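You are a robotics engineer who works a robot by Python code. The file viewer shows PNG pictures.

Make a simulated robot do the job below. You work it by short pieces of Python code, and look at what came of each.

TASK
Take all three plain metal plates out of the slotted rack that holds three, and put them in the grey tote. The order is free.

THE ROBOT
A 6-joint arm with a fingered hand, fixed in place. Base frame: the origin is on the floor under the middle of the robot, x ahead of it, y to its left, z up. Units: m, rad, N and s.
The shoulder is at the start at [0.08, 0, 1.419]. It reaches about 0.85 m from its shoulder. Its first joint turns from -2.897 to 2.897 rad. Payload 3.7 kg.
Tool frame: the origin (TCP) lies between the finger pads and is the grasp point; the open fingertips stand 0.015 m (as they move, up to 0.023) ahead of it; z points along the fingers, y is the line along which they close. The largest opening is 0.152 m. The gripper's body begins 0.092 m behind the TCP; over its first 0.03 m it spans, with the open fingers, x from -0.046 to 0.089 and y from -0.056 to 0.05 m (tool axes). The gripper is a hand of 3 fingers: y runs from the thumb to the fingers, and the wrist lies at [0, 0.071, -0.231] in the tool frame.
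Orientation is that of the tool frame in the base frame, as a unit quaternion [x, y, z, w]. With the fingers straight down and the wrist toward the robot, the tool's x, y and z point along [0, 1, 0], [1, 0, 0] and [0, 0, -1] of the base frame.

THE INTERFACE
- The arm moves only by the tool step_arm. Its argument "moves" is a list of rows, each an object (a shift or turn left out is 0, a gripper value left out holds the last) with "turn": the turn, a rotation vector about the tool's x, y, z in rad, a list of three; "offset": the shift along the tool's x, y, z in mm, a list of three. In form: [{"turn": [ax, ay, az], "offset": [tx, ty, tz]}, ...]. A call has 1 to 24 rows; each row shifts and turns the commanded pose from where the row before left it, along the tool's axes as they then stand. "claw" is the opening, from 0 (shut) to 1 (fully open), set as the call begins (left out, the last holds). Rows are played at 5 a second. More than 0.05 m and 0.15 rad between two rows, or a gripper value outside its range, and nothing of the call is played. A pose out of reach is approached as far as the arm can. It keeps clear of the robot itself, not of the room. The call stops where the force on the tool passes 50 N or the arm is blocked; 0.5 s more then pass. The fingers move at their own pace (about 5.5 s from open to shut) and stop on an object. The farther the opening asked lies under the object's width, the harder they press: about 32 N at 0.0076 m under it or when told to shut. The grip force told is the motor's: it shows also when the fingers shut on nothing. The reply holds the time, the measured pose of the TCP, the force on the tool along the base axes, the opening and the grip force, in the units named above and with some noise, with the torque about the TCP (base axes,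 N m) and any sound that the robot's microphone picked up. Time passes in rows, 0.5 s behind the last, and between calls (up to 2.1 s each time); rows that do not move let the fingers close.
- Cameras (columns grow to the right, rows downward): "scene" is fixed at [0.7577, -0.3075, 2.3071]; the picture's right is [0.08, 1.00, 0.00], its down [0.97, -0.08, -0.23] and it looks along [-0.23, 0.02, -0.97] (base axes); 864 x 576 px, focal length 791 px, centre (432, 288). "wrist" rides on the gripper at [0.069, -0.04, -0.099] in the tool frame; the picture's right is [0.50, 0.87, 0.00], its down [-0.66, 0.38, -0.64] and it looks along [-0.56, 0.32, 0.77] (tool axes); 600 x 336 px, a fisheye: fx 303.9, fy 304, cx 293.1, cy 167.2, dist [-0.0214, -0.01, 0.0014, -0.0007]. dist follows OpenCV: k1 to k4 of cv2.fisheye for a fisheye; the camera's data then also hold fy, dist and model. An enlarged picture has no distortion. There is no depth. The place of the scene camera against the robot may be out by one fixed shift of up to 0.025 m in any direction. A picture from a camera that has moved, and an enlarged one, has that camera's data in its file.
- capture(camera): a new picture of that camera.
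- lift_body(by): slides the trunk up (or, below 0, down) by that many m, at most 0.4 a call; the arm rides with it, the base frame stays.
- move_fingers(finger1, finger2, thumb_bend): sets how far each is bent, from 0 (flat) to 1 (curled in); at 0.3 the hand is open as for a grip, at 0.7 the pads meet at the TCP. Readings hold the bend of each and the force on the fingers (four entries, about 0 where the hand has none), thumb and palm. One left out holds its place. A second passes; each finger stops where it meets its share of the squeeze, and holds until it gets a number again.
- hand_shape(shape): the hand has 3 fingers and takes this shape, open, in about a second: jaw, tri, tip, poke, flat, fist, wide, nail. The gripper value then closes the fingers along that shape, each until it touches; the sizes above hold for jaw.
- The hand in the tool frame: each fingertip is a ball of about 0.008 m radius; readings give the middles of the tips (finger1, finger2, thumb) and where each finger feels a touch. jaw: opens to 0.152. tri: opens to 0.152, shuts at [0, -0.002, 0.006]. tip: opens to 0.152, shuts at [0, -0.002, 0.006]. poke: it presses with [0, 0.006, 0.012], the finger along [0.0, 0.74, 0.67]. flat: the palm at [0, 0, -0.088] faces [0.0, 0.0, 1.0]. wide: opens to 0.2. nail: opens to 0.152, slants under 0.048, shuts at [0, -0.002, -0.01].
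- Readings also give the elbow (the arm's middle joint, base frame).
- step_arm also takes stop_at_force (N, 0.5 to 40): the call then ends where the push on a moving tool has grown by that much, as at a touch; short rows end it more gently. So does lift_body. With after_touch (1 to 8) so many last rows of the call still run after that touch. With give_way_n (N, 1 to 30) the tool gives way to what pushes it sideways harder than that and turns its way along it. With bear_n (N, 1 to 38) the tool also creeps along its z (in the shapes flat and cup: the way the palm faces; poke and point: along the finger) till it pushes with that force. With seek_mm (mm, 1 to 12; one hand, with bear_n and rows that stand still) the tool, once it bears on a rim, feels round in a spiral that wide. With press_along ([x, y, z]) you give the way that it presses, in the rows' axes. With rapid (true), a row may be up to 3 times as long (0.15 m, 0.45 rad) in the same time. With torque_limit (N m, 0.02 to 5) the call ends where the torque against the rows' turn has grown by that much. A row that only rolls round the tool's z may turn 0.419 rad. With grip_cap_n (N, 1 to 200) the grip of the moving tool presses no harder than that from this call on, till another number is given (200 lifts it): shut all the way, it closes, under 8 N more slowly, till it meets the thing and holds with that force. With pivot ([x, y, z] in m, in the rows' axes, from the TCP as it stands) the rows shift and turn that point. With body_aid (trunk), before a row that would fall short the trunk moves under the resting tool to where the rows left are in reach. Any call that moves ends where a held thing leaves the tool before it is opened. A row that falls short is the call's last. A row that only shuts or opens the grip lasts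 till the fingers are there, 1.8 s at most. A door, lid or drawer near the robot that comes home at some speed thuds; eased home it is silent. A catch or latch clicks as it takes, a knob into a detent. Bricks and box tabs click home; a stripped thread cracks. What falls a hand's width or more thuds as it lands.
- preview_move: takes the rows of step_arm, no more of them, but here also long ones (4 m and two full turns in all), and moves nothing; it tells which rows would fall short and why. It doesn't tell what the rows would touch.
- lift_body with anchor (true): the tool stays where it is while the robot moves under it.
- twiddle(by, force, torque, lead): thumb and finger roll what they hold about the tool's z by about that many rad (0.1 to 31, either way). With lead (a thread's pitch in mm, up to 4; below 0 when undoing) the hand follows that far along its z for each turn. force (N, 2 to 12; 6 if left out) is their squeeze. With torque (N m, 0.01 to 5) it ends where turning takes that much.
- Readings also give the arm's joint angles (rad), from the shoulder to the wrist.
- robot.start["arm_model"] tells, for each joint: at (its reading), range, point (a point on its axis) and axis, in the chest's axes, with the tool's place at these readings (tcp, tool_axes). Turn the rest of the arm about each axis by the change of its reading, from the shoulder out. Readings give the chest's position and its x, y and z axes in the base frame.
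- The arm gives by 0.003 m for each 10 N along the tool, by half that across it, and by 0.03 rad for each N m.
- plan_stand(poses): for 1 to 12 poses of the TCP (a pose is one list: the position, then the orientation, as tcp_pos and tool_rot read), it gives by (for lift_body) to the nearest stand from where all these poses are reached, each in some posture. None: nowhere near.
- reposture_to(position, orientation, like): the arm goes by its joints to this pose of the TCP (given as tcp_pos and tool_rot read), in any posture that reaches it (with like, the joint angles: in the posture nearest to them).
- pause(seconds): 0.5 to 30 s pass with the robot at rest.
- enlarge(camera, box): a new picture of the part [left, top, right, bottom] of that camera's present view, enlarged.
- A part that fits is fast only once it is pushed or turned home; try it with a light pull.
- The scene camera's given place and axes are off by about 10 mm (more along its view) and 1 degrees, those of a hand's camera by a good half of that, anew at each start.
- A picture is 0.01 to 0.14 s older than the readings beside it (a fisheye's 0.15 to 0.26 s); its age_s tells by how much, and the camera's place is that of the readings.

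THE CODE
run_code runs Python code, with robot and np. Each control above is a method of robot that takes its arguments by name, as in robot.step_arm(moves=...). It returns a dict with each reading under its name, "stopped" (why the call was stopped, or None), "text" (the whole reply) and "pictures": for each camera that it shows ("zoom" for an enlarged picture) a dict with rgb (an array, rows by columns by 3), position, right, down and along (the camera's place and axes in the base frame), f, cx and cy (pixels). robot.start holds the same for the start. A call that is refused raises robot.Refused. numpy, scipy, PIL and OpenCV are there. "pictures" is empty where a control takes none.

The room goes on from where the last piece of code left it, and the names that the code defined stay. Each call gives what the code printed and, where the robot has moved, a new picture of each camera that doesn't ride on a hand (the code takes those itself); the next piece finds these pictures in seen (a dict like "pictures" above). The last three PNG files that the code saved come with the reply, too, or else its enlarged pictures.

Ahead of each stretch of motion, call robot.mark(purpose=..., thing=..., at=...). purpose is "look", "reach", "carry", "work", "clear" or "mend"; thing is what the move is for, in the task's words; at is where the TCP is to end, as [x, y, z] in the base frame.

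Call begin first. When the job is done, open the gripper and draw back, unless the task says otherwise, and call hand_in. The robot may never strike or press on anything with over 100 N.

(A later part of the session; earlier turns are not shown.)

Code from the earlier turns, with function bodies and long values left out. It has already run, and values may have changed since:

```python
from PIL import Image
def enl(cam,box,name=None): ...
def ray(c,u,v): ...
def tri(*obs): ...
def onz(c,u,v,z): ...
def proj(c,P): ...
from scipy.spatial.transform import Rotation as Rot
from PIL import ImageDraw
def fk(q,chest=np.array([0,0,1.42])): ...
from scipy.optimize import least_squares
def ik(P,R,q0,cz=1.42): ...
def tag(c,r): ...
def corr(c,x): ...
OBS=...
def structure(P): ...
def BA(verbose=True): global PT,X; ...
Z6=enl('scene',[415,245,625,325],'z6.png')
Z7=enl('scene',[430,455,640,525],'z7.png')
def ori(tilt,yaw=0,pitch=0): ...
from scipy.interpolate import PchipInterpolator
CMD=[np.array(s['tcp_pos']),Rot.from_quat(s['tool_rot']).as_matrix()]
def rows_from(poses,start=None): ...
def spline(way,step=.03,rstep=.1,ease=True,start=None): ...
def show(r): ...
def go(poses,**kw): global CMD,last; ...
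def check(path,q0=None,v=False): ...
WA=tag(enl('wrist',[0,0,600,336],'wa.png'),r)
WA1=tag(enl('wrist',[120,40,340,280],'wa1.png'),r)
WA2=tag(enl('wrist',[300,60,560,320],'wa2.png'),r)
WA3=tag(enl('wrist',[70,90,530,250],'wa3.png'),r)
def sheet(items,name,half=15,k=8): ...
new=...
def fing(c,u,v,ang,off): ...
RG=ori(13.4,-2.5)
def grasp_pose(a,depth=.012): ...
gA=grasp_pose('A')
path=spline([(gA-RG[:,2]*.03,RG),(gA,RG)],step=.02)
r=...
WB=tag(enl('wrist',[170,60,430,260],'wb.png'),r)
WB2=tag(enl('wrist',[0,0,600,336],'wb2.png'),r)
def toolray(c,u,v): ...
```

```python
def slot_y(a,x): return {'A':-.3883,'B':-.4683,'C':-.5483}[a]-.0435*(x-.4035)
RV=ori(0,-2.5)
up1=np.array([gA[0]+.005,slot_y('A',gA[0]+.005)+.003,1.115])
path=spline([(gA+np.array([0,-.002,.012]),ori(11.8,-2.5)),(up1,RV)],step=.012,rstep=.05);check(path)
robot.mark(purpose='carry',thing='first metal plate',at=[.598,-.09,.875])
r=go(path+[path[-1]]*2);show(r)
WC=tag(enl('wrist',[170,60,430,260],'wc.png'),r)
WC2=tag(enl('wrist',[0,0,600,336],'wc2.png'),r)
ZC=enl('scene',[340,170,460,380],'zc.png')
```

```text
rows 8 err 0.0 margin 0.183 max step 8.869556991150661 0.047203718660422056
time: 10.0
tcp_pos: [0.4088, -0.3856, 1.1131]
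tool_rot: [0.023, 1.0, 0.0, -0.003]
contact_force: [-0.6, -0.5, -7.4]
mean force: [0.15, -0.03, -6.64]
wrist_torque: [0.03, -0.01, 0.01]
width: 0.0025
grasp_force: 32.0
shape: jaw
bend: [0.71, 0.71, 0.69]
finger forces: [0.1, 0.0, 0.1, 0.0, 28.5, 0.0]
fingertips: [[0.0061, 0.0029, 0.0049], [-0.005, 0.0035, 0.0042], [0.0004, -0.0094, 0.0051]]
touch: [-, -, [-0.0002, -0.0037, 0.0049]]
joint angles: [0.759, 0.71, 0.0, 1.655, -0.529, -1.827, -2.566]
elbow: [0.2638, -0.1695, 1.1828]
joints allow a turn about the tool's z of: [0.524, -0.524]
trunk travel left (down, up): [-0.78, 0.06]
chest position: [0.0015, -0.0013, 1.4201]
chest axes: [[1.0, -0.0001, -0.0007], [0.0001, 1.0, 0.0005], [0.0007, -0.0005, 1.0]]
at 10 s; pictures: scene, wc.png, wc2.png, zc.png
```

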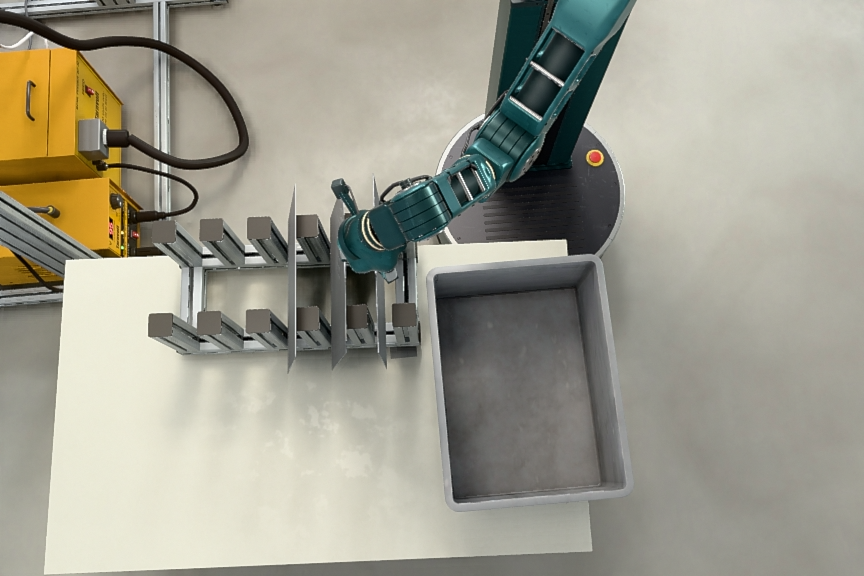

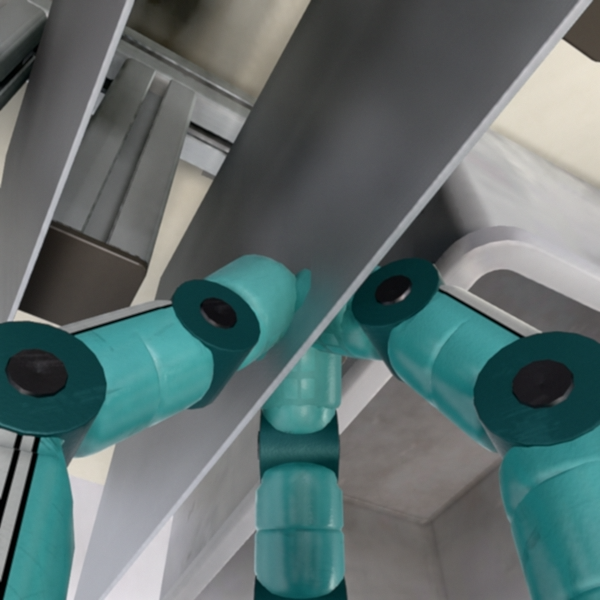

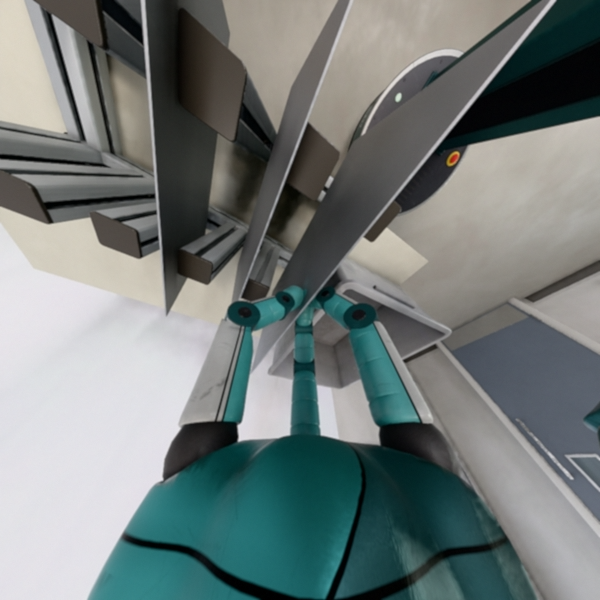

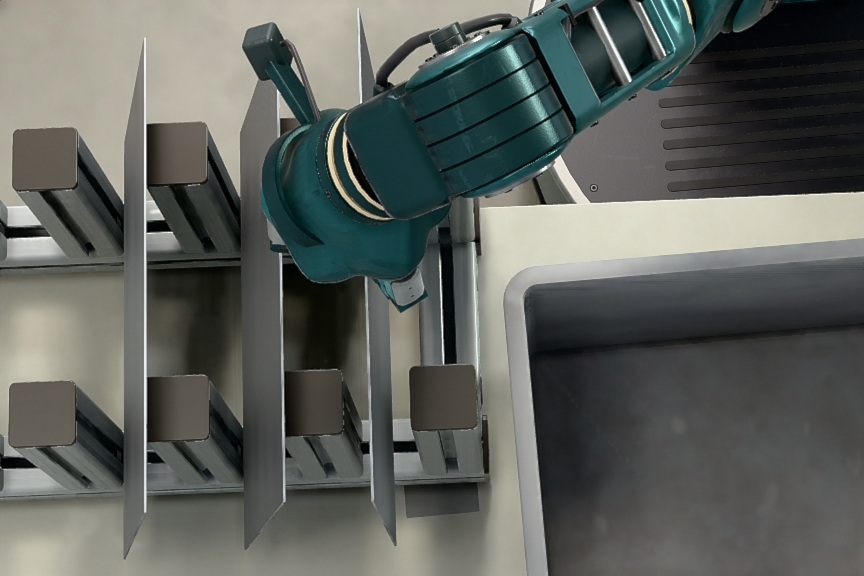

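```python
c6=corr(Z6,X);c7=corr(Z7,X)
zr=.845+.17;zf=.849
print('rim inner -y',onz(c6,80,300,zr),onz(c6,99,570,zr),onz(c7,69,5,zr),onz(c7,92,300,zr))
print('rim outer -y',onz(c6,48,300,zr),onz(c7,60,300,zr))
print('rim inner +y',onz(c6,757,300,zr),onz(c7,804,240,zr))
print('rim outer +y',onz(c6,786,300,zr),onz(c7,834,240,zr))
print('rim near',onz(c6,400,216,zr),onz(c6,400,188,zr),'far',onz(c7,400,321,zr),onz(c7,400,353,zr))
print('floor +y',onz(c6,672,350,zf),onz(c7,702,200,zf),'near',onz(c6,400,319,zf),'far',onz(c7,400,299,zf))
o,d=toolray(WC,430,524);print(tri((corr(WC,X),430,524),(c7,708,272),(corr(WA2,X),98,411)))
XT=.597
way=[([.45,slot_y('A',.45)+.003,1.195],RV),([.51,slot_y('A',.51)+.005,1.25],RV),([.575,-.34,1.265],ori(2,-1.5)),([XT,-.265,1.25],ori(6,-.3)),([XT,-.225,1.18],ori(11,-.3)),([XT,-.215,1.08],ori(17,-.3))]
path=spline(way,step=.028);check(path,v=True)
for P,R in path: print(P+R@np.array([0,-.003,.188]))
print(robot.preview_move(moves=rows_from(path))['text'])
```

```text
rim inner -y [ 0.4338 -0.2978  1.015 ] [ 0.5458 -0.2998  1.015 ] [ 0.6573 -0.297   1.015 ] [ 0.7703 -0.2983  1.015 ]
rim outer -y [ 0.4327 -0.3109  1.015 ] [ 0.7693 -0.3106  1.015 ]
rim inner +y [ 0.4576 -0.0209  1.015 ] [ 0.7714 -0.0208  1.015 ]
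rim outer +y [ 0.4586 -0.0091  1.015 ] [ 0.7724 -0.0092  1.015 ]
rim near [ 0.4096 -0.163   1.015 ] [ 0.3977 -0.1617  1.015 ] far [ 0.7883 -0.1805  1.015 ] [ 0.8001 -0.1819  1.015 ]
floor +y [ 0.4414 -0.0241  0.849 ] [ 0.7543 -0.024   0.849 ] near [ 0.416  -0.1475  0.849 ] far [ 0.7849 -0.1608  0.849 ]
(array([ 0.7841, -0.0244,  0.8506]), [0.0013, 0.0016, 0.0012])
[ 0.4117 -0.3858  1.1243] [ 0.7557  0.7314  0.      1.6489 -0.5288 -1.8389 -2.5694] 0.0
[ 0.419  -0.3862  1.1423] [ 0.7458  0.7781  0.      1.6311 -0.5387 -1.8673 -2.5786] 0.0
[ 0.4313 -0.3868  1.1665] [ 0.729   0.8468  0.      1.5903 -0.553  -1.8968 -2.5839] 0.0
[ 0.4455 -0.3872  1.1888] [ 0.7102  0.9162  0.      1.5334 -0.5661 -1.9138 -2.5801] 0.0
[ 0.462  -0.3875  1.2101] [ 0.6891  0.9893  0.      1.4578 -0.5778 -1.919  -2.5666] 0.0
[ 0.4821 -0.3878  1.2312] [ 0.6647  1.071   0.      1.354  -0.5873 -1.9093 -2.5397] 0.0
[ 0.5034 -0.3879  1.2469] [ 0.6402  1.1486  0.      1.2313 -0.5923 -1.8809 -2.4987] 0.0
[ 0.5254 -0.3841  1.2551] [ 0.6098  1.21    0.      1.1117 -0.5995 -1.8423 -2.4474] 0.0
[ 0.5499 -0.3684  1.2613] [ 0.558   1.2546  0.      1.0237 -0.6236 -1.818  -2.3946] 0.0
[ 0.57   -0.3475  1.2647] [ 0.5024  1.2763  0.      0.9795 -0.6547 -1.8109 -2.3529] 0.0
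[ 0.5819 -0.3255  1.2641] [ 0.452   1.2653  0.      0.9984 -0.6895 -1.8257 -2.3343] 0.0
[ 0.5913 -0.2974  1.2597] [ 0.3909  1.2315  0.      1.0543 -0.7364 -1.8522 -2.3229] 0.0
[ 0.5966 -0.2714  1.2526] [ 0.3336  1.1892  0.      1.1177 -0.7866 -1.8759 -2.3152] 0.0
[ 0.597  -0.2533  1.2405] [ 0.2911  1.1368  0.      1.1811 -0.8316 -1.8876 -2.3075] 0.0
[ 0.597  -0.2376  1.2163] [ 0.2515  1.0653  0.      1.2331 -0.8706 -1.8773 -2.2789] 0.0
[ 0.597  -0.2269  1.1883] [ 0.2201  0.9954  0.      1.2597 -0.9006 -1.8494 -2.2351] 0.0
[ 0.597  -0.222   1.1628] [ 0.1998  0.9396  0.      1.263  -0.9231 -1.8128 -2.1881] 0.0
[ 0.597  -0.2184  1.1367] [ 0.1821  0.8888  0.      1.2516 -0.944  -1.7718 -2.1332] 0.0
[ 0.597  -0.216   1.1096] [ 0.1667  0.8431  0.      1.2244 -0.9643 -1.7263 -2.0693] 0.0
[ 0.597  -0.2151  1.09  ] [ 0.1577  0.815   0.      1.1948 -0.9785 -1.6915 -2.019 ] 0.0
[ 0.597 -0.215  1.08 ] [ 0.1538  0.8024  0.      1.1763 -0.9858 -1.6731 -1.992 ] 0.0
rows 21 err 0.0 margin 0.088 max step 30.045416040053137 0.02996550890726964
[ 0.4116 -0.3888  0.9363]
[ 0.4188 -0.3892  0.9543]
[ 0.4312 -0.3898  0.9785]
[ 0.4454 -0.3902  1.0008]
[ 0.4619 -0.3905  1.0221]
[ 0.4819 -0.3908  1.0432]
[ 0.5032 -0.3909  1.0589]
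[ 0.5253 -0.3876  1.0671]
[ 0.5497 -0.374   1.0733]
[ 0.5698 -0.3559  1.0769]
[ 0.5816 -0.3372  1.0765]
[ 0.5911 -0.3135  1.0724]
[ 0.5965 -0.2924  1.0658]
[ 0.5969 -0.2793  1.0543]
[ 0.5968 -0.2692  1.031 ]
[ 0.5968 -0.264   1.004 ]
[ 0.5968 -0.2644  0.9796]
[ 0.5968 -0.266   0.9548]
[ 0.5967 -0.2686  0.9291]
[ 0.5967 -0.2712  0.9105]
[ 0.5967 -0.2728  0.9011]
every row is in reach
fingertips at the last pose, as now bent (base frame): [[0.591, -0.214, 1.074], [0.601, -0.213, 1.075], [0.596, -0.225, 1.077]]
at 10 s; pictures: scene
```

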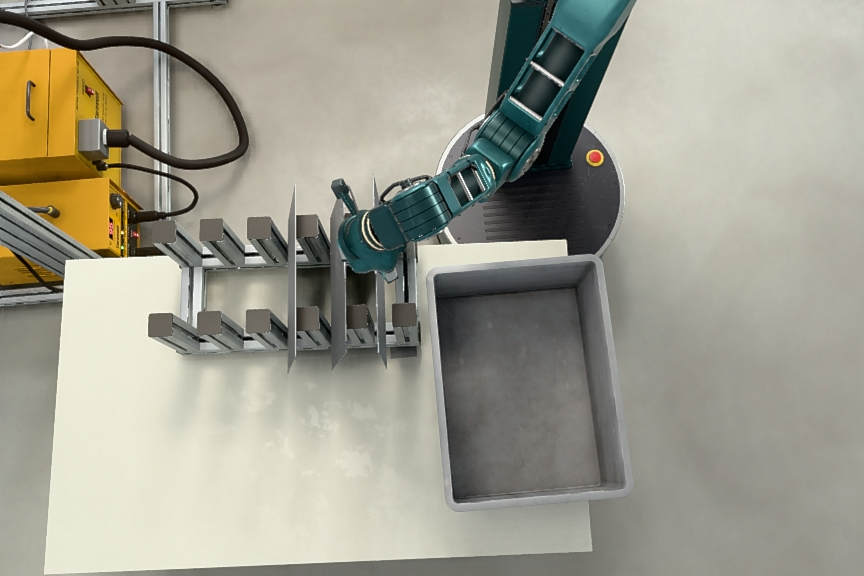

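```python
XT=.600
way=[([.45,slot_y('A',.45)+.003,1.195],RV),([.51,slot_y('A',.51)+.005,1.25],RV),([.575,-.34,1.265],ori(2,-1.5)),([XT,-.265,1.25],ori(6,-.3)),([XT,-.225,1.18],ori(11,-.3)),([XT,-.215,1.08],ori(17,-.3))]
path=spline(way,step=.028);check(path)
r=go(path);show(r)
WD=tag(enl('wrist',[170,60,430,260],'wd.png'),r)
WD2=tag(enl('wrist',[0,0,600,336],'wd2.png'),r)
ZD=enl('scene',[400,230,680,530],'zd.png')
```

```text
rows 21 err 0.0 margin 0.088 max step 30.14378672141703 0.030068039173264824
time: 14.8
tcp_pos: [0.6006, -0.2137, 1.0793]
tool_rot: [0.002, 0.989, -0.146, -0.004]
contact_force: [-0.7, -0.2, -6.4]
wrist_torque: [0.17, 0.0, -0.02]
width: 0.0025
grasp_force: 31.9
shape: jaw
bend: [0.71, 0.71, 0.69]
finger forces: [0.1, 0.0, 0.0, 0.1, 29.8, 0.0]
fingertips: [[0.0061, 0.0029, 0.0049], [-0.005, 0.0035, 0.0042], [0.0004, -0.0094, 0.0051]]
touch: [-, -, [-0.0001, -0.0041, 0.0056]]
joint angles: [0.152, 0.813, 0.0, 1.155, -0.984, -1.676, -1.988]
elbow: [0.3506, -0.0422, 1.2077]
joints allow a turn about the tool's z of: [0.698, -0.873]
trunk travel left (down, up): [-0.78, 0.06]
chest position: [0.002, -0.0009, 1.4201]
chest axes: [[1.0, 0.0, -0.0011], [0.0, 1.0, 0.0002], [0.0011, -0.0002, 1.0]]
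at 15 s; pictures: scene, wd.png, wd2.png, zd.png
```

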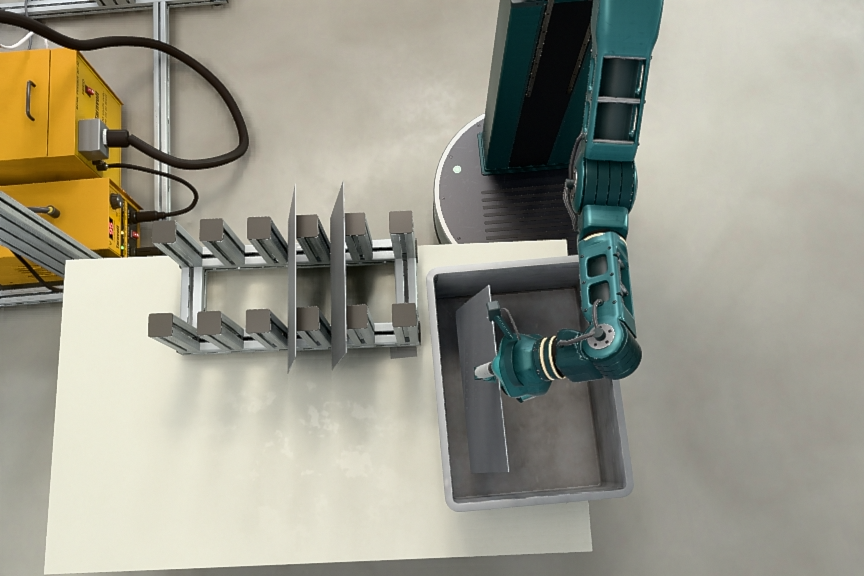

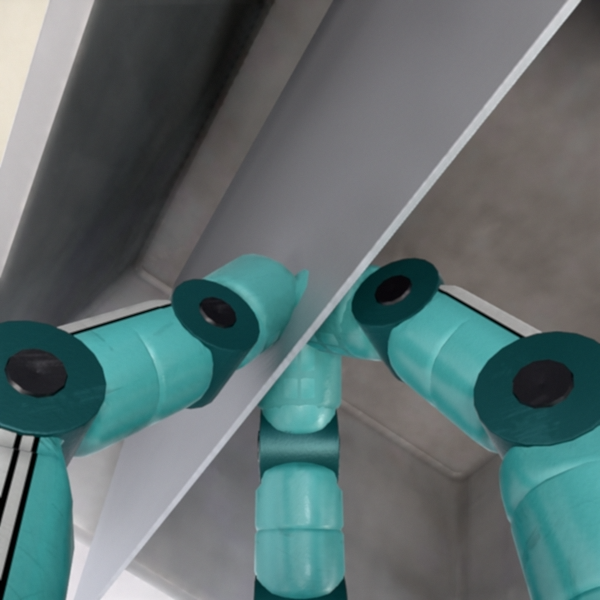

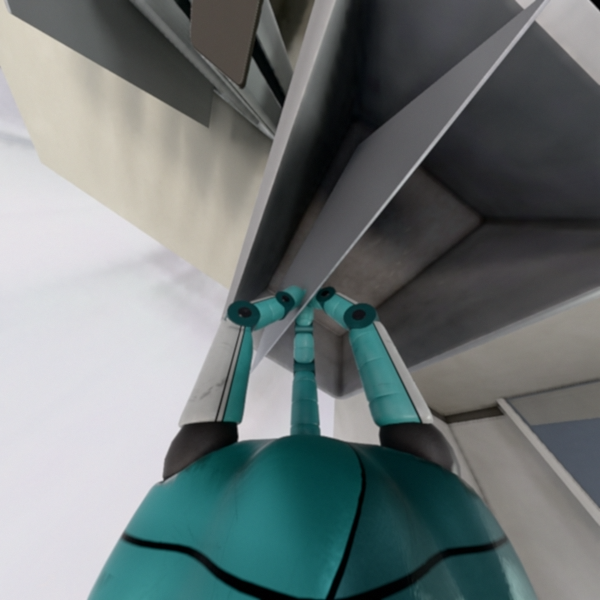

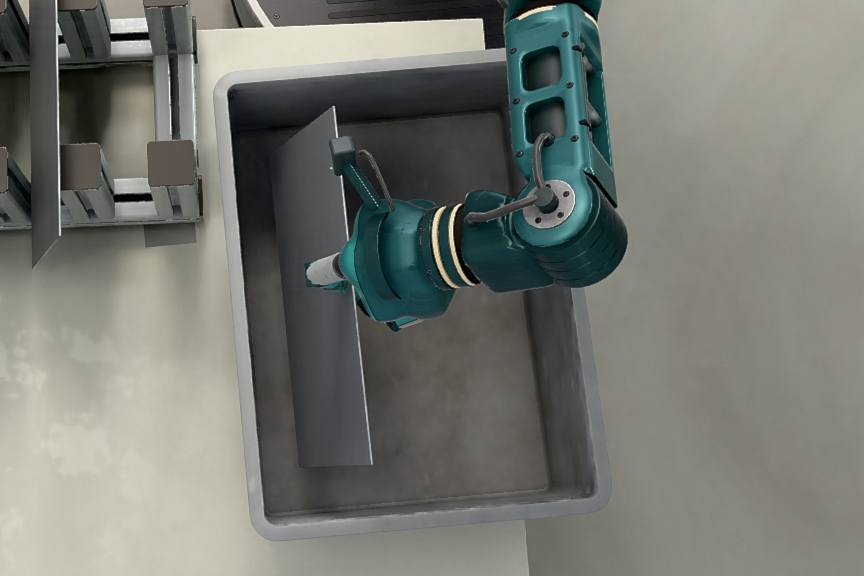

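```python
def fitplate(obs,x0):
    def corners(x):
        R=Rot.from_rotvec(x[3:]).as_matrix()
        return {k:x[:3]+R@np.array([a*.144,0,b]) for k,a,b in (('tn',-1,0),('tf',1,0),('bn',-1,-.2),('bf',1,-.2))}
    def f(x):
        C=corners(x);r=[]
        for k,c,u,v in obs:
            o,d=ray(corr(c,X),u,v)
            if k in C: e=C[k]-o;r+=list(e-d*(e@d))
            else:
                a,b=C[k+'n'],C[k+'f'];n=np.cross(d,b-a);r.append((a-o)@n/np.linalg.norm(n))
        return np.array(r)
    res=least_squares(f,x0);C=corners(res.x);h=C['tn']-C['bn']
    print('rms mm',1000*np.sqrt(np.mean(res.fun**2)),'theta',np.degrees(np.arctan2(h[2],h[1])));print(C);return C
C=fitplate([('tn',ZD,333,106),('tf',ZD,372,464),('bf',ZD,299,467),('bn',ZD,271,153),('t',WD,575,0),('t',WD,320,322),('t',WD,100,598),('b',WD,332,0),('b',WD,200,237)],[.6,-.21,1.09,-.28,0,0])
print('far -y corner',tri((corr(WD,X),134,265),(c7,99,328)))
print('far +y corner',tri((corr(WD,X),463,479),(c7,708,272),(corr(WC,X),430,524)))
print('near +y corner',tri((corr(WD2,X),484,220),(c6,667,296)))
for u,v in [(134,265),(190,160),(272,0)]: print(onz(corr(WD,X),u,v,.849))
for u,v in [(90,0),(0,280)]: print('rim',onz(corr(WD,X),u,v,1.015))
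WD3=tag(enl('wrist',[190,100,290,200],'wd3.png'),r)
ZD2=enl('scene',[435,455,525,515],'zd2.png')
```

```text
rms mm 0.9796471526429954 theta 76.76988898292184
{'tn': array([ 0.4579, -0.2159,  1.1082]), 'tf': array([ 0.7458, -0.2158,  1.1025]), 'bn': array([ 0.454 , -0.2616,  0.9136]), 'bf': array([ 0.7419, -0.2615,  0.9078])}
far -y corner (array([ 0.785 , -0.2956,  0.8479]), [0.003, 0.003])
far +y corner (array([ 0.7841, -0.0248,  0.8488]), [0.0011, 0.0011, 0.0017])
near +y corner (array([ 0.4125, -0.0208,  0.8368]), [0.0005, 0.0005])
[ 0.7831 -0.2982  0.849 ]
[ 0.6952 -0.2966  0.849 ]
[ 0.5958 -0.2962  0.849 ]
rim [ 0.5887 -0.3075  1.015 ]
rim [ 0.6965 -0.3059  1.015 ]
at 15 s; pictures: wd3.png, zd2.png
```

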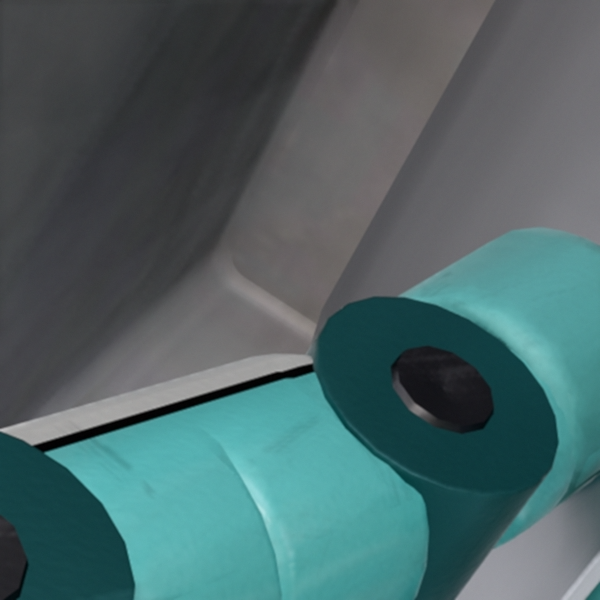

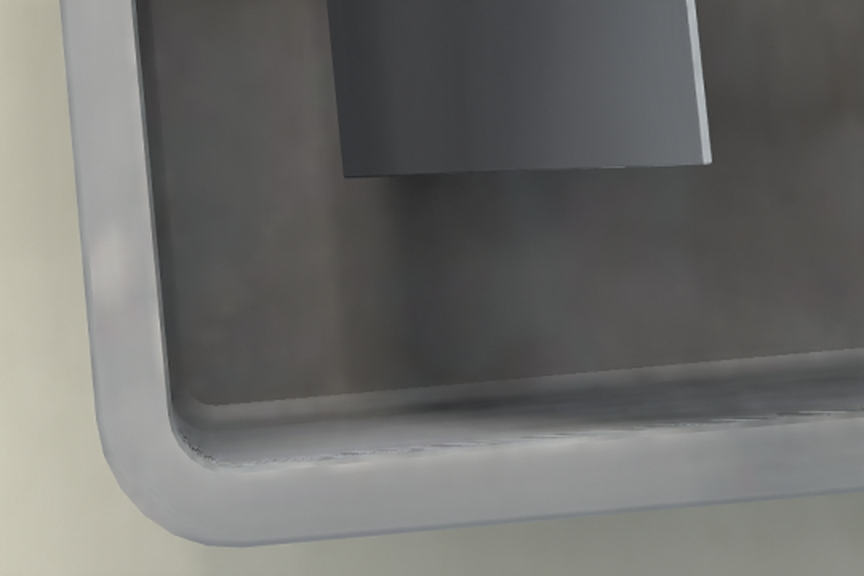

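```python
def fitplate(obs,x0,pinch=None,floor=None):
    def corners(x):
        R=Rot.from_rotvec(x[3:]).as_matrix()
        return {k:x[:3]+R@np.array([a*.144,0,b]) for k,a,b in (('tn',-1,0),('tf',1,0),('bn',-1,-.2),('bf',1,-.2))}
    def f(x):
        C=corners(x);r=[]
        for k,c,u,v in obs:
            o,d=ray(corr(c,X),u,v)
            if k in C: e=C[k]-o;r+=list(e-d*(e@d))
            else:
                a,b=C[k+'n'],C[k+'f'];n=np.cross(d,b-a);r.append((a-o)@n/np.linalg.norm(n))
        if pinch is not None: r.append(10*(pinch-x[:3])@Rot.from_rotvec(x[3:]).as_matrix()[:,1])
        if floor is not None: r+=[10*(C['bn'][2]-floor),10*(C['bf'][2]-floor)]
        return np.array(r)
    res=least_squares(f,x0);C=corners(res.x);h=C['tn']-C['bn']
    print('rms mm',1000*np.sqrt(np.mean(res.fun**2)),'theta',np.degrees(np.arctan2(h[2],h[1])));print(C);return C
pin=WD['T']+WD['R']@np.array([0,-.003,.005])
C=fitplate([('tn',ZD,333,106),('tf',ZD,372,464),('bf',ZD,299,467),('bn',ZD,271,153),('t',WD,575,0),('t',WD,320,322),('t',WD,100,598),('b',WD,332,0),('b',WD,200,237)],[.6,-.21,1.09,-.28,0,0],pinch=pin)
print({k:WD['R'].T@(v-WD['T']) for k,v in C.items()})
for nm,c,tt,bb in (('grasp',WB,[(585,0),(320,331)],[(304,0),(185,225)]),('up',WC,[(584,0),(320,329)],[(311,0),(190,235)]),('now',WD,[(575,0),(320,322)],[(332,0),(200,237)])):
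    out=[]
    for u,v in tt:
        o,d=toolray(c,u,v);out.append(o+d*(-.003-o[1])/d[1])
    for u,v in bb:
        o,d=toolray(c,u,v);out.append(o+d*(.189-o[2])/d[2])
    print(nm,out)
```

```text
rms mm 1.2746342130924448 theta 76.02310821872621
{'tn': array([ 0.4566, -0.2136,  1.0959]), 'tf': array([ 0.7445, -0.2137,  1.0901]), 'bn': array([ 0.4527, -0.2619,  0.9019]), 'bf': array([ 0.7406, -0.262 ,  0.8961])}
{'tn': array([ 0.1441, -0.0051, -0.0147]), 'tf': array([-0.1439, -0.0028, -0.0116]), 'bn': array([0.1464, 0.0047, 0.185 ]), 'bf': array([-0.1416,  0.0071,  0.1882])}
grasp [array([ 0.0745, -0.003 , -0.0106]), array([ 0.0103, -0.003 , -0.0118]), array([ 0.0186, -0.0061,  0.189 ]), array([-0.108 , -0.0046,  0.189 ])]
up [array([ 0.0766, -0.003 , -0.0132]), array([ 0.0126, -0.003 , -0.0138]), array([ 0.0225, -0.0036,  0.189 ]), array([-0.1109,  0.0002,  0.189 ])]
now [array([ 0.0757, -0.003 , -0.0075]), array([ 0.0124, -0.003 , -0.0085]), array([0.027 , 0.0039, 0.189 ]), array([-0.1078,  0.0053,  0.189 ])]
at 15 s; pictures: none, as the robot has not moved
```

```python
YAW=-.3
path=spline([([XT,-.2165,1.034],ori(28,YAW))],step=.015,rstep=.06);check(path)
r=go(path);print(r['tcp_pos'],r['contact_force'],r['wrist_torque'],r['stopped'])
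path=[(np.array([XT,-.2165,1.034-.004*i]),ori(28,YAW)) for i in range(1,7)]
r=go(path,stop_at_force=2.5);show(r)
WE=tag(enl('wrist',[170,60,430,260],'we.png'),r)
ZE=enl('scene',[400,230,680,530],'ze.png')
ZE2=enl('scene',[435,445,540,515],'ze2.png')
```

```text
rows 6 err 0.0 margin 0.35 max step 11.225475615578834 0.04682590676082348
[0.5994, -0.216, 1.0329] [-0.2, 0.6, -7.5] [0.24, 0.05, 0.01] None
time: 18.9
tcp_pos: [0.5985, -0.2163, 1.0165]
tool_rot: [0.004, 0.97, -0.242, -0.004]
contact_force: [0.4, -0.3, -7.0]
wrist_torque: [0.19, -0.04, -0.03]
width: 0.0027
grasp_force: 31.8
shape: jaw
bend: [0.71, 0.71, 0.69]
finger forces: [0.0, 0.1, 0.1, 0.1, 30.7, 0.0]
fingertips: [[0.0061, 0.0029, 0.0049], [-0.005, 0.0035, 0.0042], [0.0004, -0.0094, 0.0051]]
touch: [-, -, [-0.0002, -0.0031, 0.0047]]
joint angles: [0.086, 0.747, 0.0, 0.941, -1.182, -1.545, -1.714]
elbow: [0.3394, -0.0243, 1.1956]
joints allow a turn about the tool's z of: [0.524, -1.047]
trunk travel left (down, up): [-0.78, 0.06]
chest position: [0.002, -0.0015, 1.4201]
chest axes: [[1.0, 0.0, -0.0011], [0.0, 1.0, 0.0007], [0.0011, -0.0007, 1.0]]
stopped in row 6: the force on the tool changed by as much as was asked; the commanded pose now lies on the row's line, as far along as the tool got
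at 19 s; pictures: scene, we.png, ze.png, ze2.png
```

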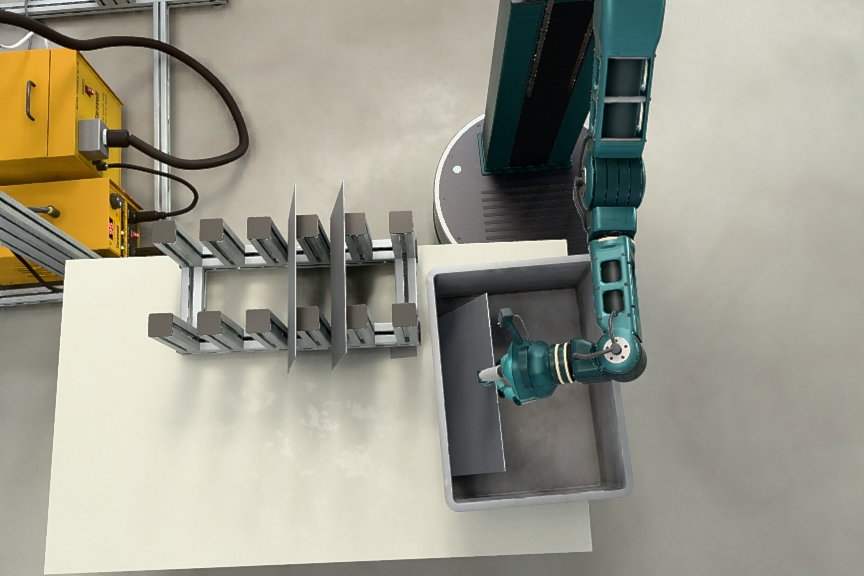

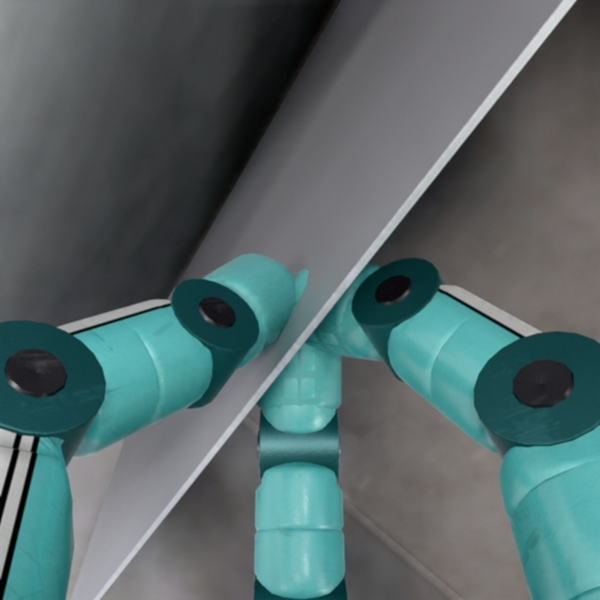

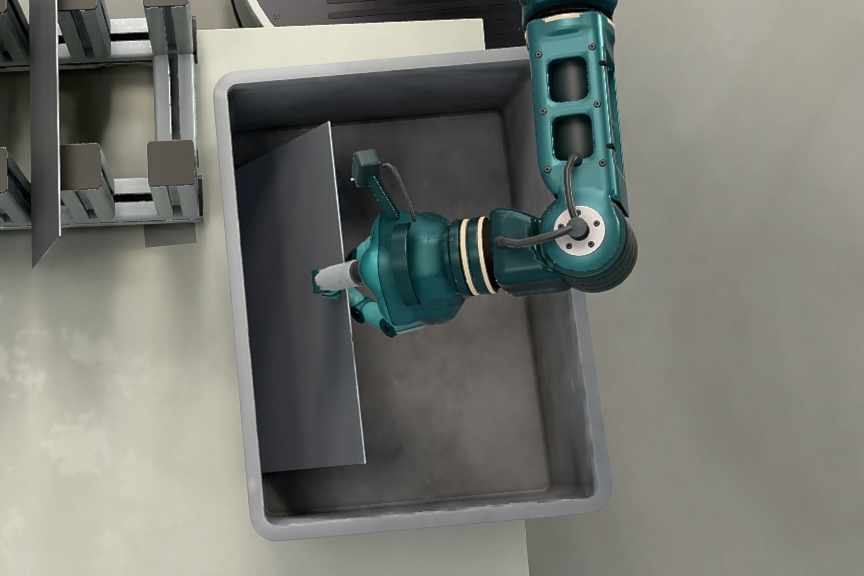

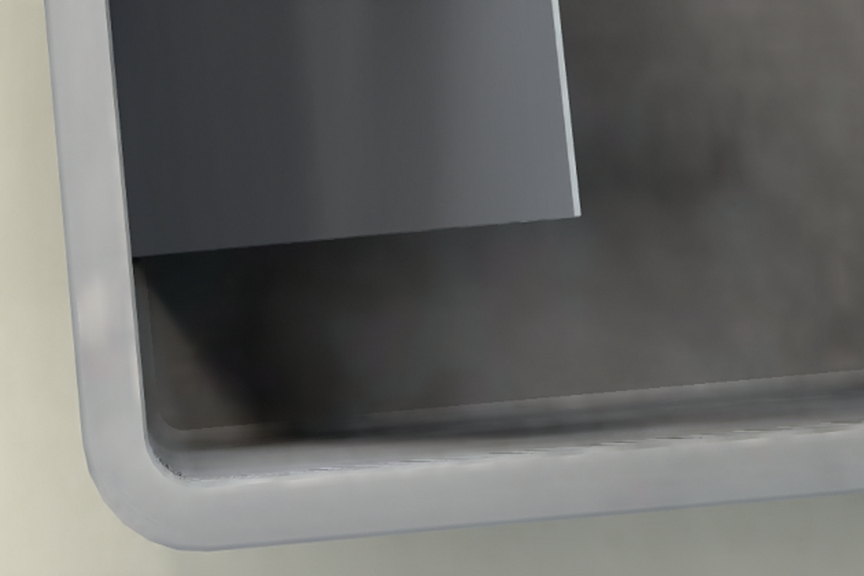

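```python
CMD=[np.array([XT,-.2165,1.0175]),ori(28,YAW)]
pin=WE['T']+WE['R']@np.array([0,-.003,.005])
C=fitplate([('tn',ZE,329,122),('tf',ZE2,578,216),('t',WE,572,0),('t',WE,320,318),('t',WE,97,598),('b',WE,340,0),('b',WE,200,247)],[.6,-.21,1.03,-.4,0,0],pinch=pin)
print({k:WE['R'].T@(v-WE['T']) for k,v in C.items()})
print(onz(corr(WE,X),340,0,.849),onz(corr(WE,X),200,247,.849))
TIP=np.array([.0032,.0045]);DL=np.array([.48,-.877]);RB=.008;A0=np.radians(29)
def tool2(g):
    g=np.radians(g);return np.array([[np.cos(g),-np.sin(g)],[-np.sin(g),-np.cos(g)]])  # cols: tool y, tool z in base (y,z)
def ladder(th,g,F,o0=.0165,slide=0):
    t=np.radians(th);u=np.array([np.cos(t),np.sin(t)]);n=np.array([-u[1],u[0]]);M=tool2(g)
    al=np.radians(90-th-g)
    if al<A0:
        tip=F+(.2-(o0-RB*al-slide))*u-RB*n;tcp=tip-M@TIP
    else:
        E=TIP+(o0-RB*A0-slide)*DL+RB*np.array([-.877,-.48]);tcp=F+.2*u-M@E
    thumb=(tcp+M@np.array([-.084,.0066])-F)@n-.0095
    pts2=[(.05,z) for z in np.linspace(-.092,-.141,8)]+[(.643*a+.028,-.146-.766*a+.024) for a in np.linspace(0,.14,20)]
    W=np.array([tcp+M@np.array(p) for p in pts2])
    wall=np.min(np.hypot(np.maximum(-.022-W[:,0],0),np.maximum(W[:,1]-1.016,0)))
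    return tcp,thumb,wall,np.degrees(al)
F=np.array([-.2955,.848])
gfun=PchipInterpolator([11,20,30,45,65],[6,13,21,27,28]);sfun=PchipInterpolator([11,20,30,65],[.006,.001,0,0])
for th in (65,60,55,50,45,40,35,30,25,20,15,11):print(th,gfun(th).round(1),*[np.round(a,4) for a in ladder(th,gfun(th),F,slide=sfun(th))])
```

```text
rms mm 1.346337160468742 theta 64.68450074836538
{'tn': array([ 0.4553, -0.2143,  1.0301]), 'tf': array([ 0.7432, -0.2144,  1.0262]), 'bn': array([ 0.4528, -0.2998,  0.8493]), 'bf': array([ 0.7408, -0.3   ,  0.8454])}
{'tn': array([ 0.1433, -0.0055, -0.0115]), 'tf': array([-0.1447, -0.0021, -0.0108]), 'bn': array([0.1439, 0.0039, 0.1882]), 'bf': array([-0.1441,  0.0073,  0.189 ])}
[ 0.5703 -0.2996  0.849 ] [ 0.712 -0.299  0.849]
65 28.0 [-0.2116  1.016 ] 0.0697 0.1174 -3.0
60 27.9 [-0.1974  1.0086] 0.0696 0.1016 2.0697
55 27.7 [-0.1839  1.    ] 0.0687 0.0859 7.2692
50 27.4 [-0.1711  0.9902] 0.0671 0.0705 12.5841
45 27.0 [-0.1591  0.9793] 0.0648 0.0556 18.0
40 25.8 [-0.1481  0.9674] 0.0612 0.0423 24.1546
35 23.7 [-0.1378  0.9542] 0.0553 0.0314 31.3349
30 21.0 [-0.128   0.9392] 0.0468 0.0217 39.0
25 17.3 [-0.1191  0.9236] 0.0361 0.0155 47.6961
20 13.0 [-0.1113  0.9076] 0.0238 0.0127 57.0
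15 9.1 [-0.1042  0.8924] 0.0122 0.0116 65.9125
11 6.0 [-0.099   0.8811] 0.0038 0.0125 73.0
at 19 s; pictures: none, as the robot has not moved
```

```python
r=robot.move_fingers(thumb_bend=0.3);last=r;show(r)
WF=tag(enl('wrist',[170,60,430,260],'wf.png'),r)
ZF=enl('scene',[400,230,680,530],'zf.png')
```

```text
time: 20.9
tcp_pos: [0.5993, -0.2151, 1.0168]
tool_rot: [0.004, 0.97, -0.242, -0.004]
contact_force: [0.0, 2.3, -0.4]
mean force: [-0.08, 1.08, -1.38]
wrist_torque: [0.0, -0.03, -0.01]
width: 0.0751
grasp_force: 0.0
shape: fingers
bend: [0.71, 0.72, 0.31]
finger forces: [0.1, 0.1, 0.1, 0.1, 0.1, 0.1]
fingertips: [[0.0061, 0.0029, 0.0049], [-0.005, 0.0035, 0.0042], [0.0002, -0.0885, 0.0046]]
joint angles: [0.087, 0.754, 0.0, 0.92, -1.18, -1.538, -1.702]
elbow: [0.34, -0.0224, 1.1947]
trunk travel left (down, up): [-0.78, 0.06]
chest position: [-0.0012, 0.0007, 1.4189]
chest axes: [[1.0, 0.0, 0.0001], [0.0, 1.0, -0.0003], [-0.0001, 0.0003, 1.0]]
at 21 s; pictures: scene, wf.png, zf.png
```

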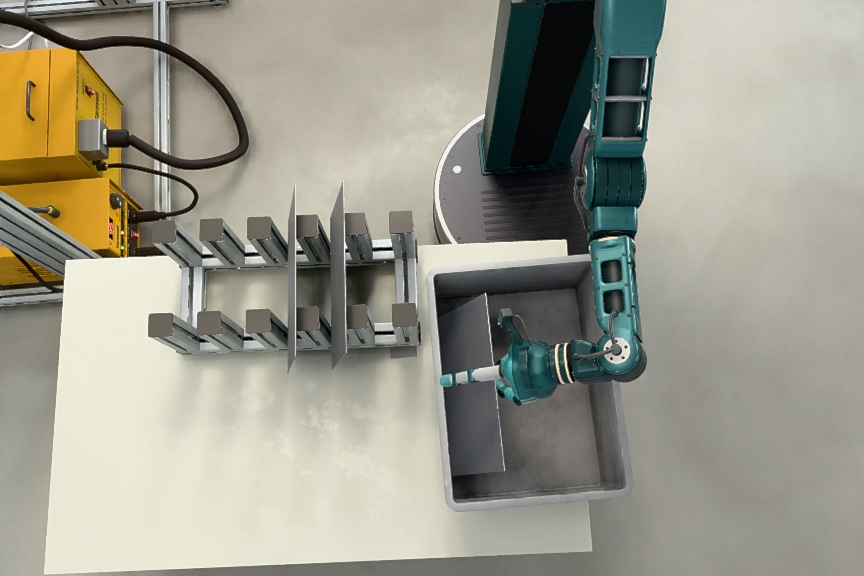

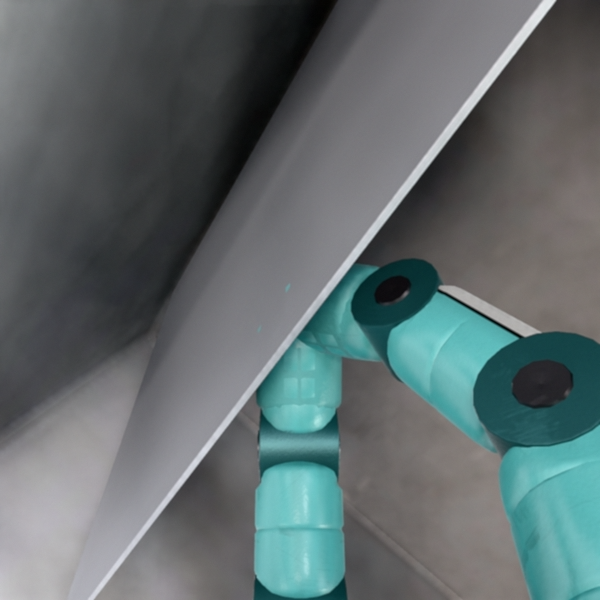

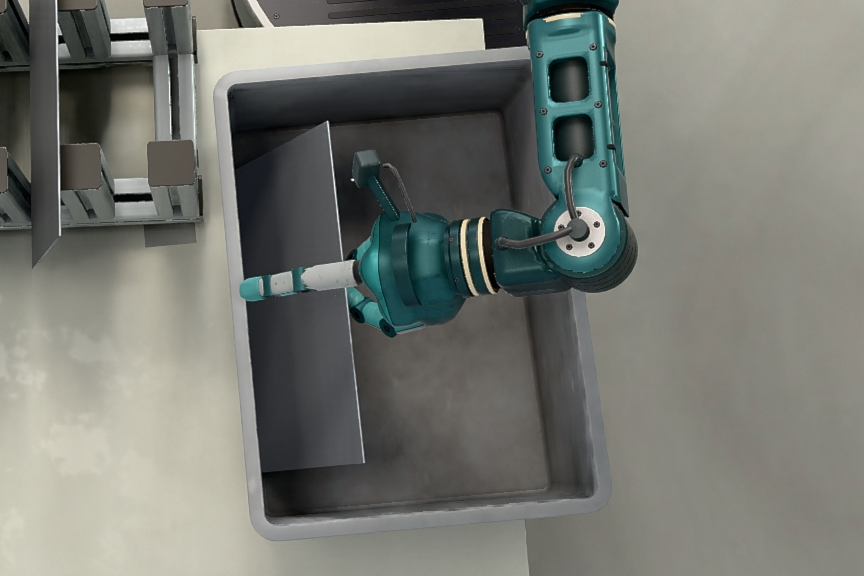

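```python
F=np.array([-.2985,.848])
def lpose(th,F,o0=.0155):
    g=float(gfun(th));tcp=ladder(th,g,F,o0,float(sfun(th)))[0];return np.array([XT,tcp[0],tcp[1]]),ori(g,YAW)
ths=[64.3,62,58.5,54.5,50.5,46.5,42.5,38.5,35,32,30]
path=[lpose(t,F) for t in ths];check(path);print(path[0][0],path[-1][0])
r=go(path+[path[-1]]*0);show(r)
WG=tag(enl('wrist',[170,60,430,260],'wg.png'),r)
ZG=enl('scene',[400,230,680,530],'zg.png')
WG2=tag(enl('wrist',[0,0,600,336],'wg2.png'),r)
```

```text
rows 11 err 0.0 margin 0.431 max step 13.042778444018237 0.028087080531014216
[ 0.6    -0.2121  1.016 ] [ 0.6    -0.1302  0.9398]
time: 23.4
tcp_pos: [0.6, -0.1295, 0.9367]
tool_rot: [0.004, 0.983, -0.182, 0.001]
contact_force: [0.9, 1.3, -1.1]
wrist_torque: [-0.02, -0.01, -0.01]
width: 0.0751
grasp_force: 1.4
shape: fingers
bend: [0.71, 0.72, 0.31]
finger forces: [0.8, 1.0, 0.1, 0.1, 0.1, 0.0]
fingertips: [[0.0061, 0.0029, 0.0049], [-0.005, 0.0035, 0.0042], [0.0002, -0.0885, 0.0046]]
touch: [[0.0193, 0.0039, -0.01], [-0.0209, 0.0046, -0.0102], -]
joint angles: [-0.035, 0.792, 0.0, 0.614, -1.065, -1.527, -1.405]
elbow: [0.3458, 0.0097, 1.2052]
joints allow a turn about the tool's z of: [0.175, -1.222]
trunk travel left (down, up): [-0.78, 0.06]
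chest position: [0.002, 0.0002, 1.4193]
chest axes: [[1.0, 0.0, -0.0005], [0.0, 1.0, -0.0005], [0.0005, 0.0005, 1.0]]
at 23 s; pictures: scene, wg.png, zg.png, wg2.png
```

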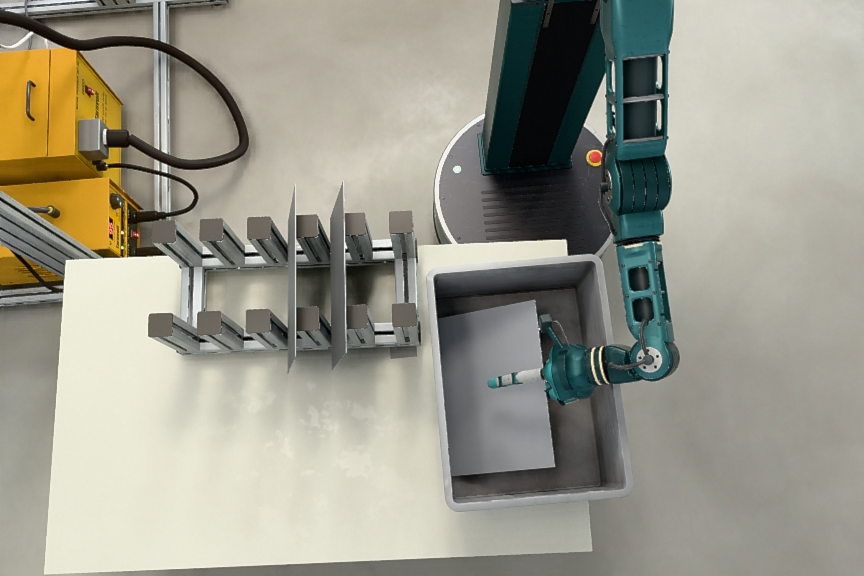

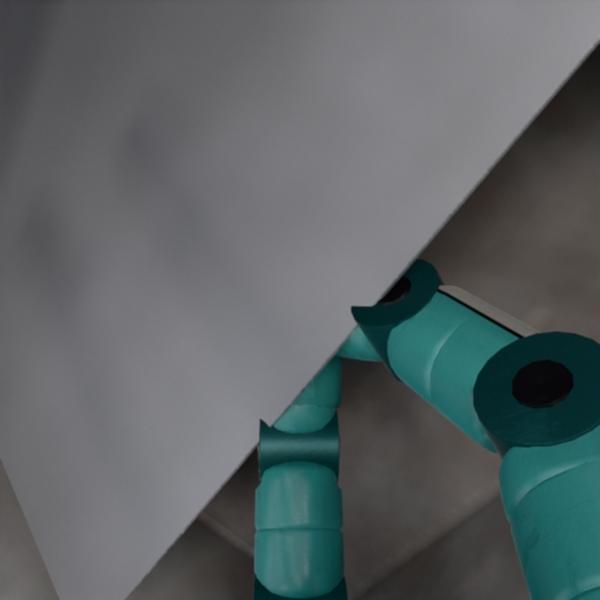

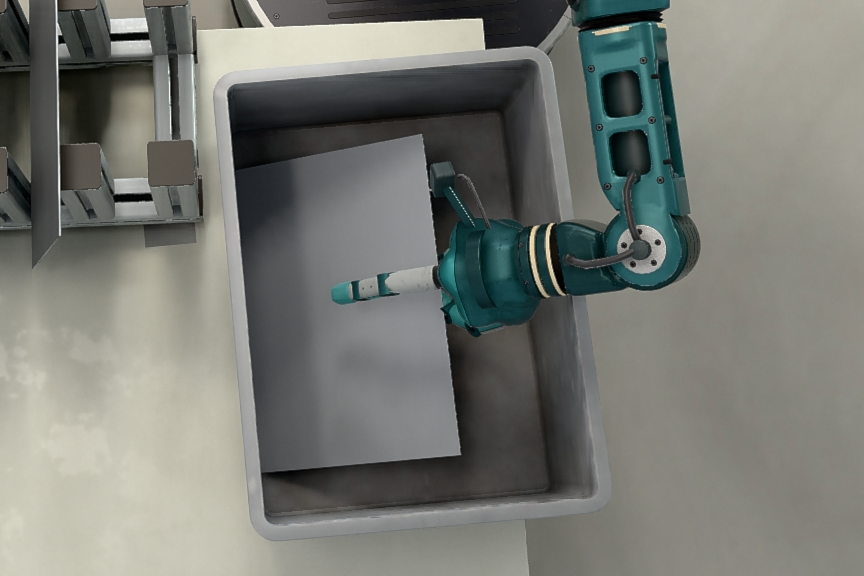

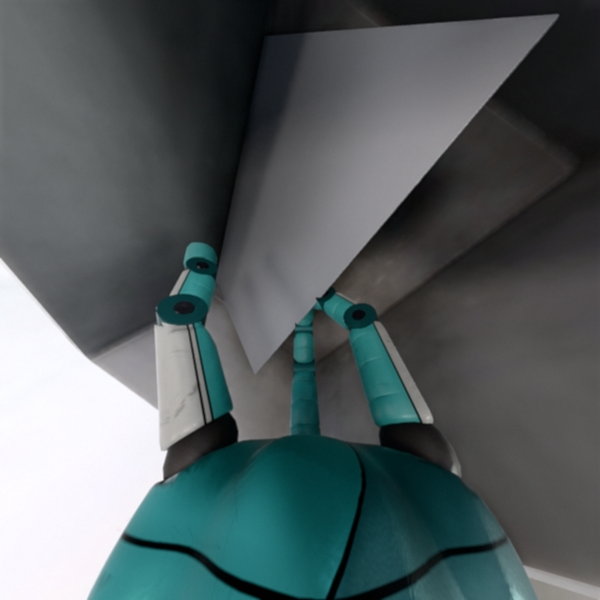

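```python
CMD[0]=CMD[0]+np.array([0,0.0003,-.002])
gfun=PchipInterpolator([8,20,30,45,66],[6.5,13.5,21,27,28]);sfun=PchipInterpolator([8,20,30,66],[.006,.001,0,0])
ths=[27.5,24.5,21,17.5,14,11,9,8]
for th in ths:print(th,gfun(th).round(1),*[np.round(a,4) for a in ladder(th,gfun(th),F,.0155,slide=sfun(th))])
path=[lpose(t,F) for t in ths];check(path)
pv=robot.preview_move(moves=rows_from(path))['text'];print(pv)
if pv.startswith('every row'):
    r=go(path);show(r)
    WH=tag(enl('wrist',[170,60,430,260],'wh.png'),r)
    ZH=enl('scene',[400,230,680,530],'zh.png')
    WH2=tag(enl('wrist',[0,0,600,336],'wh2.png'),r)
```

```text
27.5 19.4 [-0.1257  0.9321] 0.0421 0.02 43.112
24.5 17.0 [-0.1206  0.9227] 0.0354 0.0171 48.507
21 14.2 [-0.1151  0.9116] 0.0272 0.015 54.8043
17.5 11.9 [-0.1103  0.9005] 0.0194 0.0129 60.614
14 9.8 [-0.1059  0.8897] 0.0121 0.0115 66.2495
11 8.1 [-0.1026  0.8806] 0.0063 0.0103 70.9458
9 7.0 [-0.1006  0.8746] 0.0026 0.0074 73.9988
8 6.5 [-0.0997  0.8716] 0.0009 0.0057 75.5
rows 8 err 0.0061 margin 0.2 max step 12.370252345624733 0.048822374589728365
would fall short: row 6 (row 6: the arm is stretched; short by 0.01 m and 0.035 rad; the last pose is in reach with the trunk moved by -0.15 m; with body_aid the robot looks for a place from which the rows are in reach)
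fingertips at the last pose, as now bent (base frame): [[0.594, -0.097, 0.868], [0.604, -0.097, 0.869], [0.599, -0.188, 0.878]]
at 23 s; pictures: scene
```

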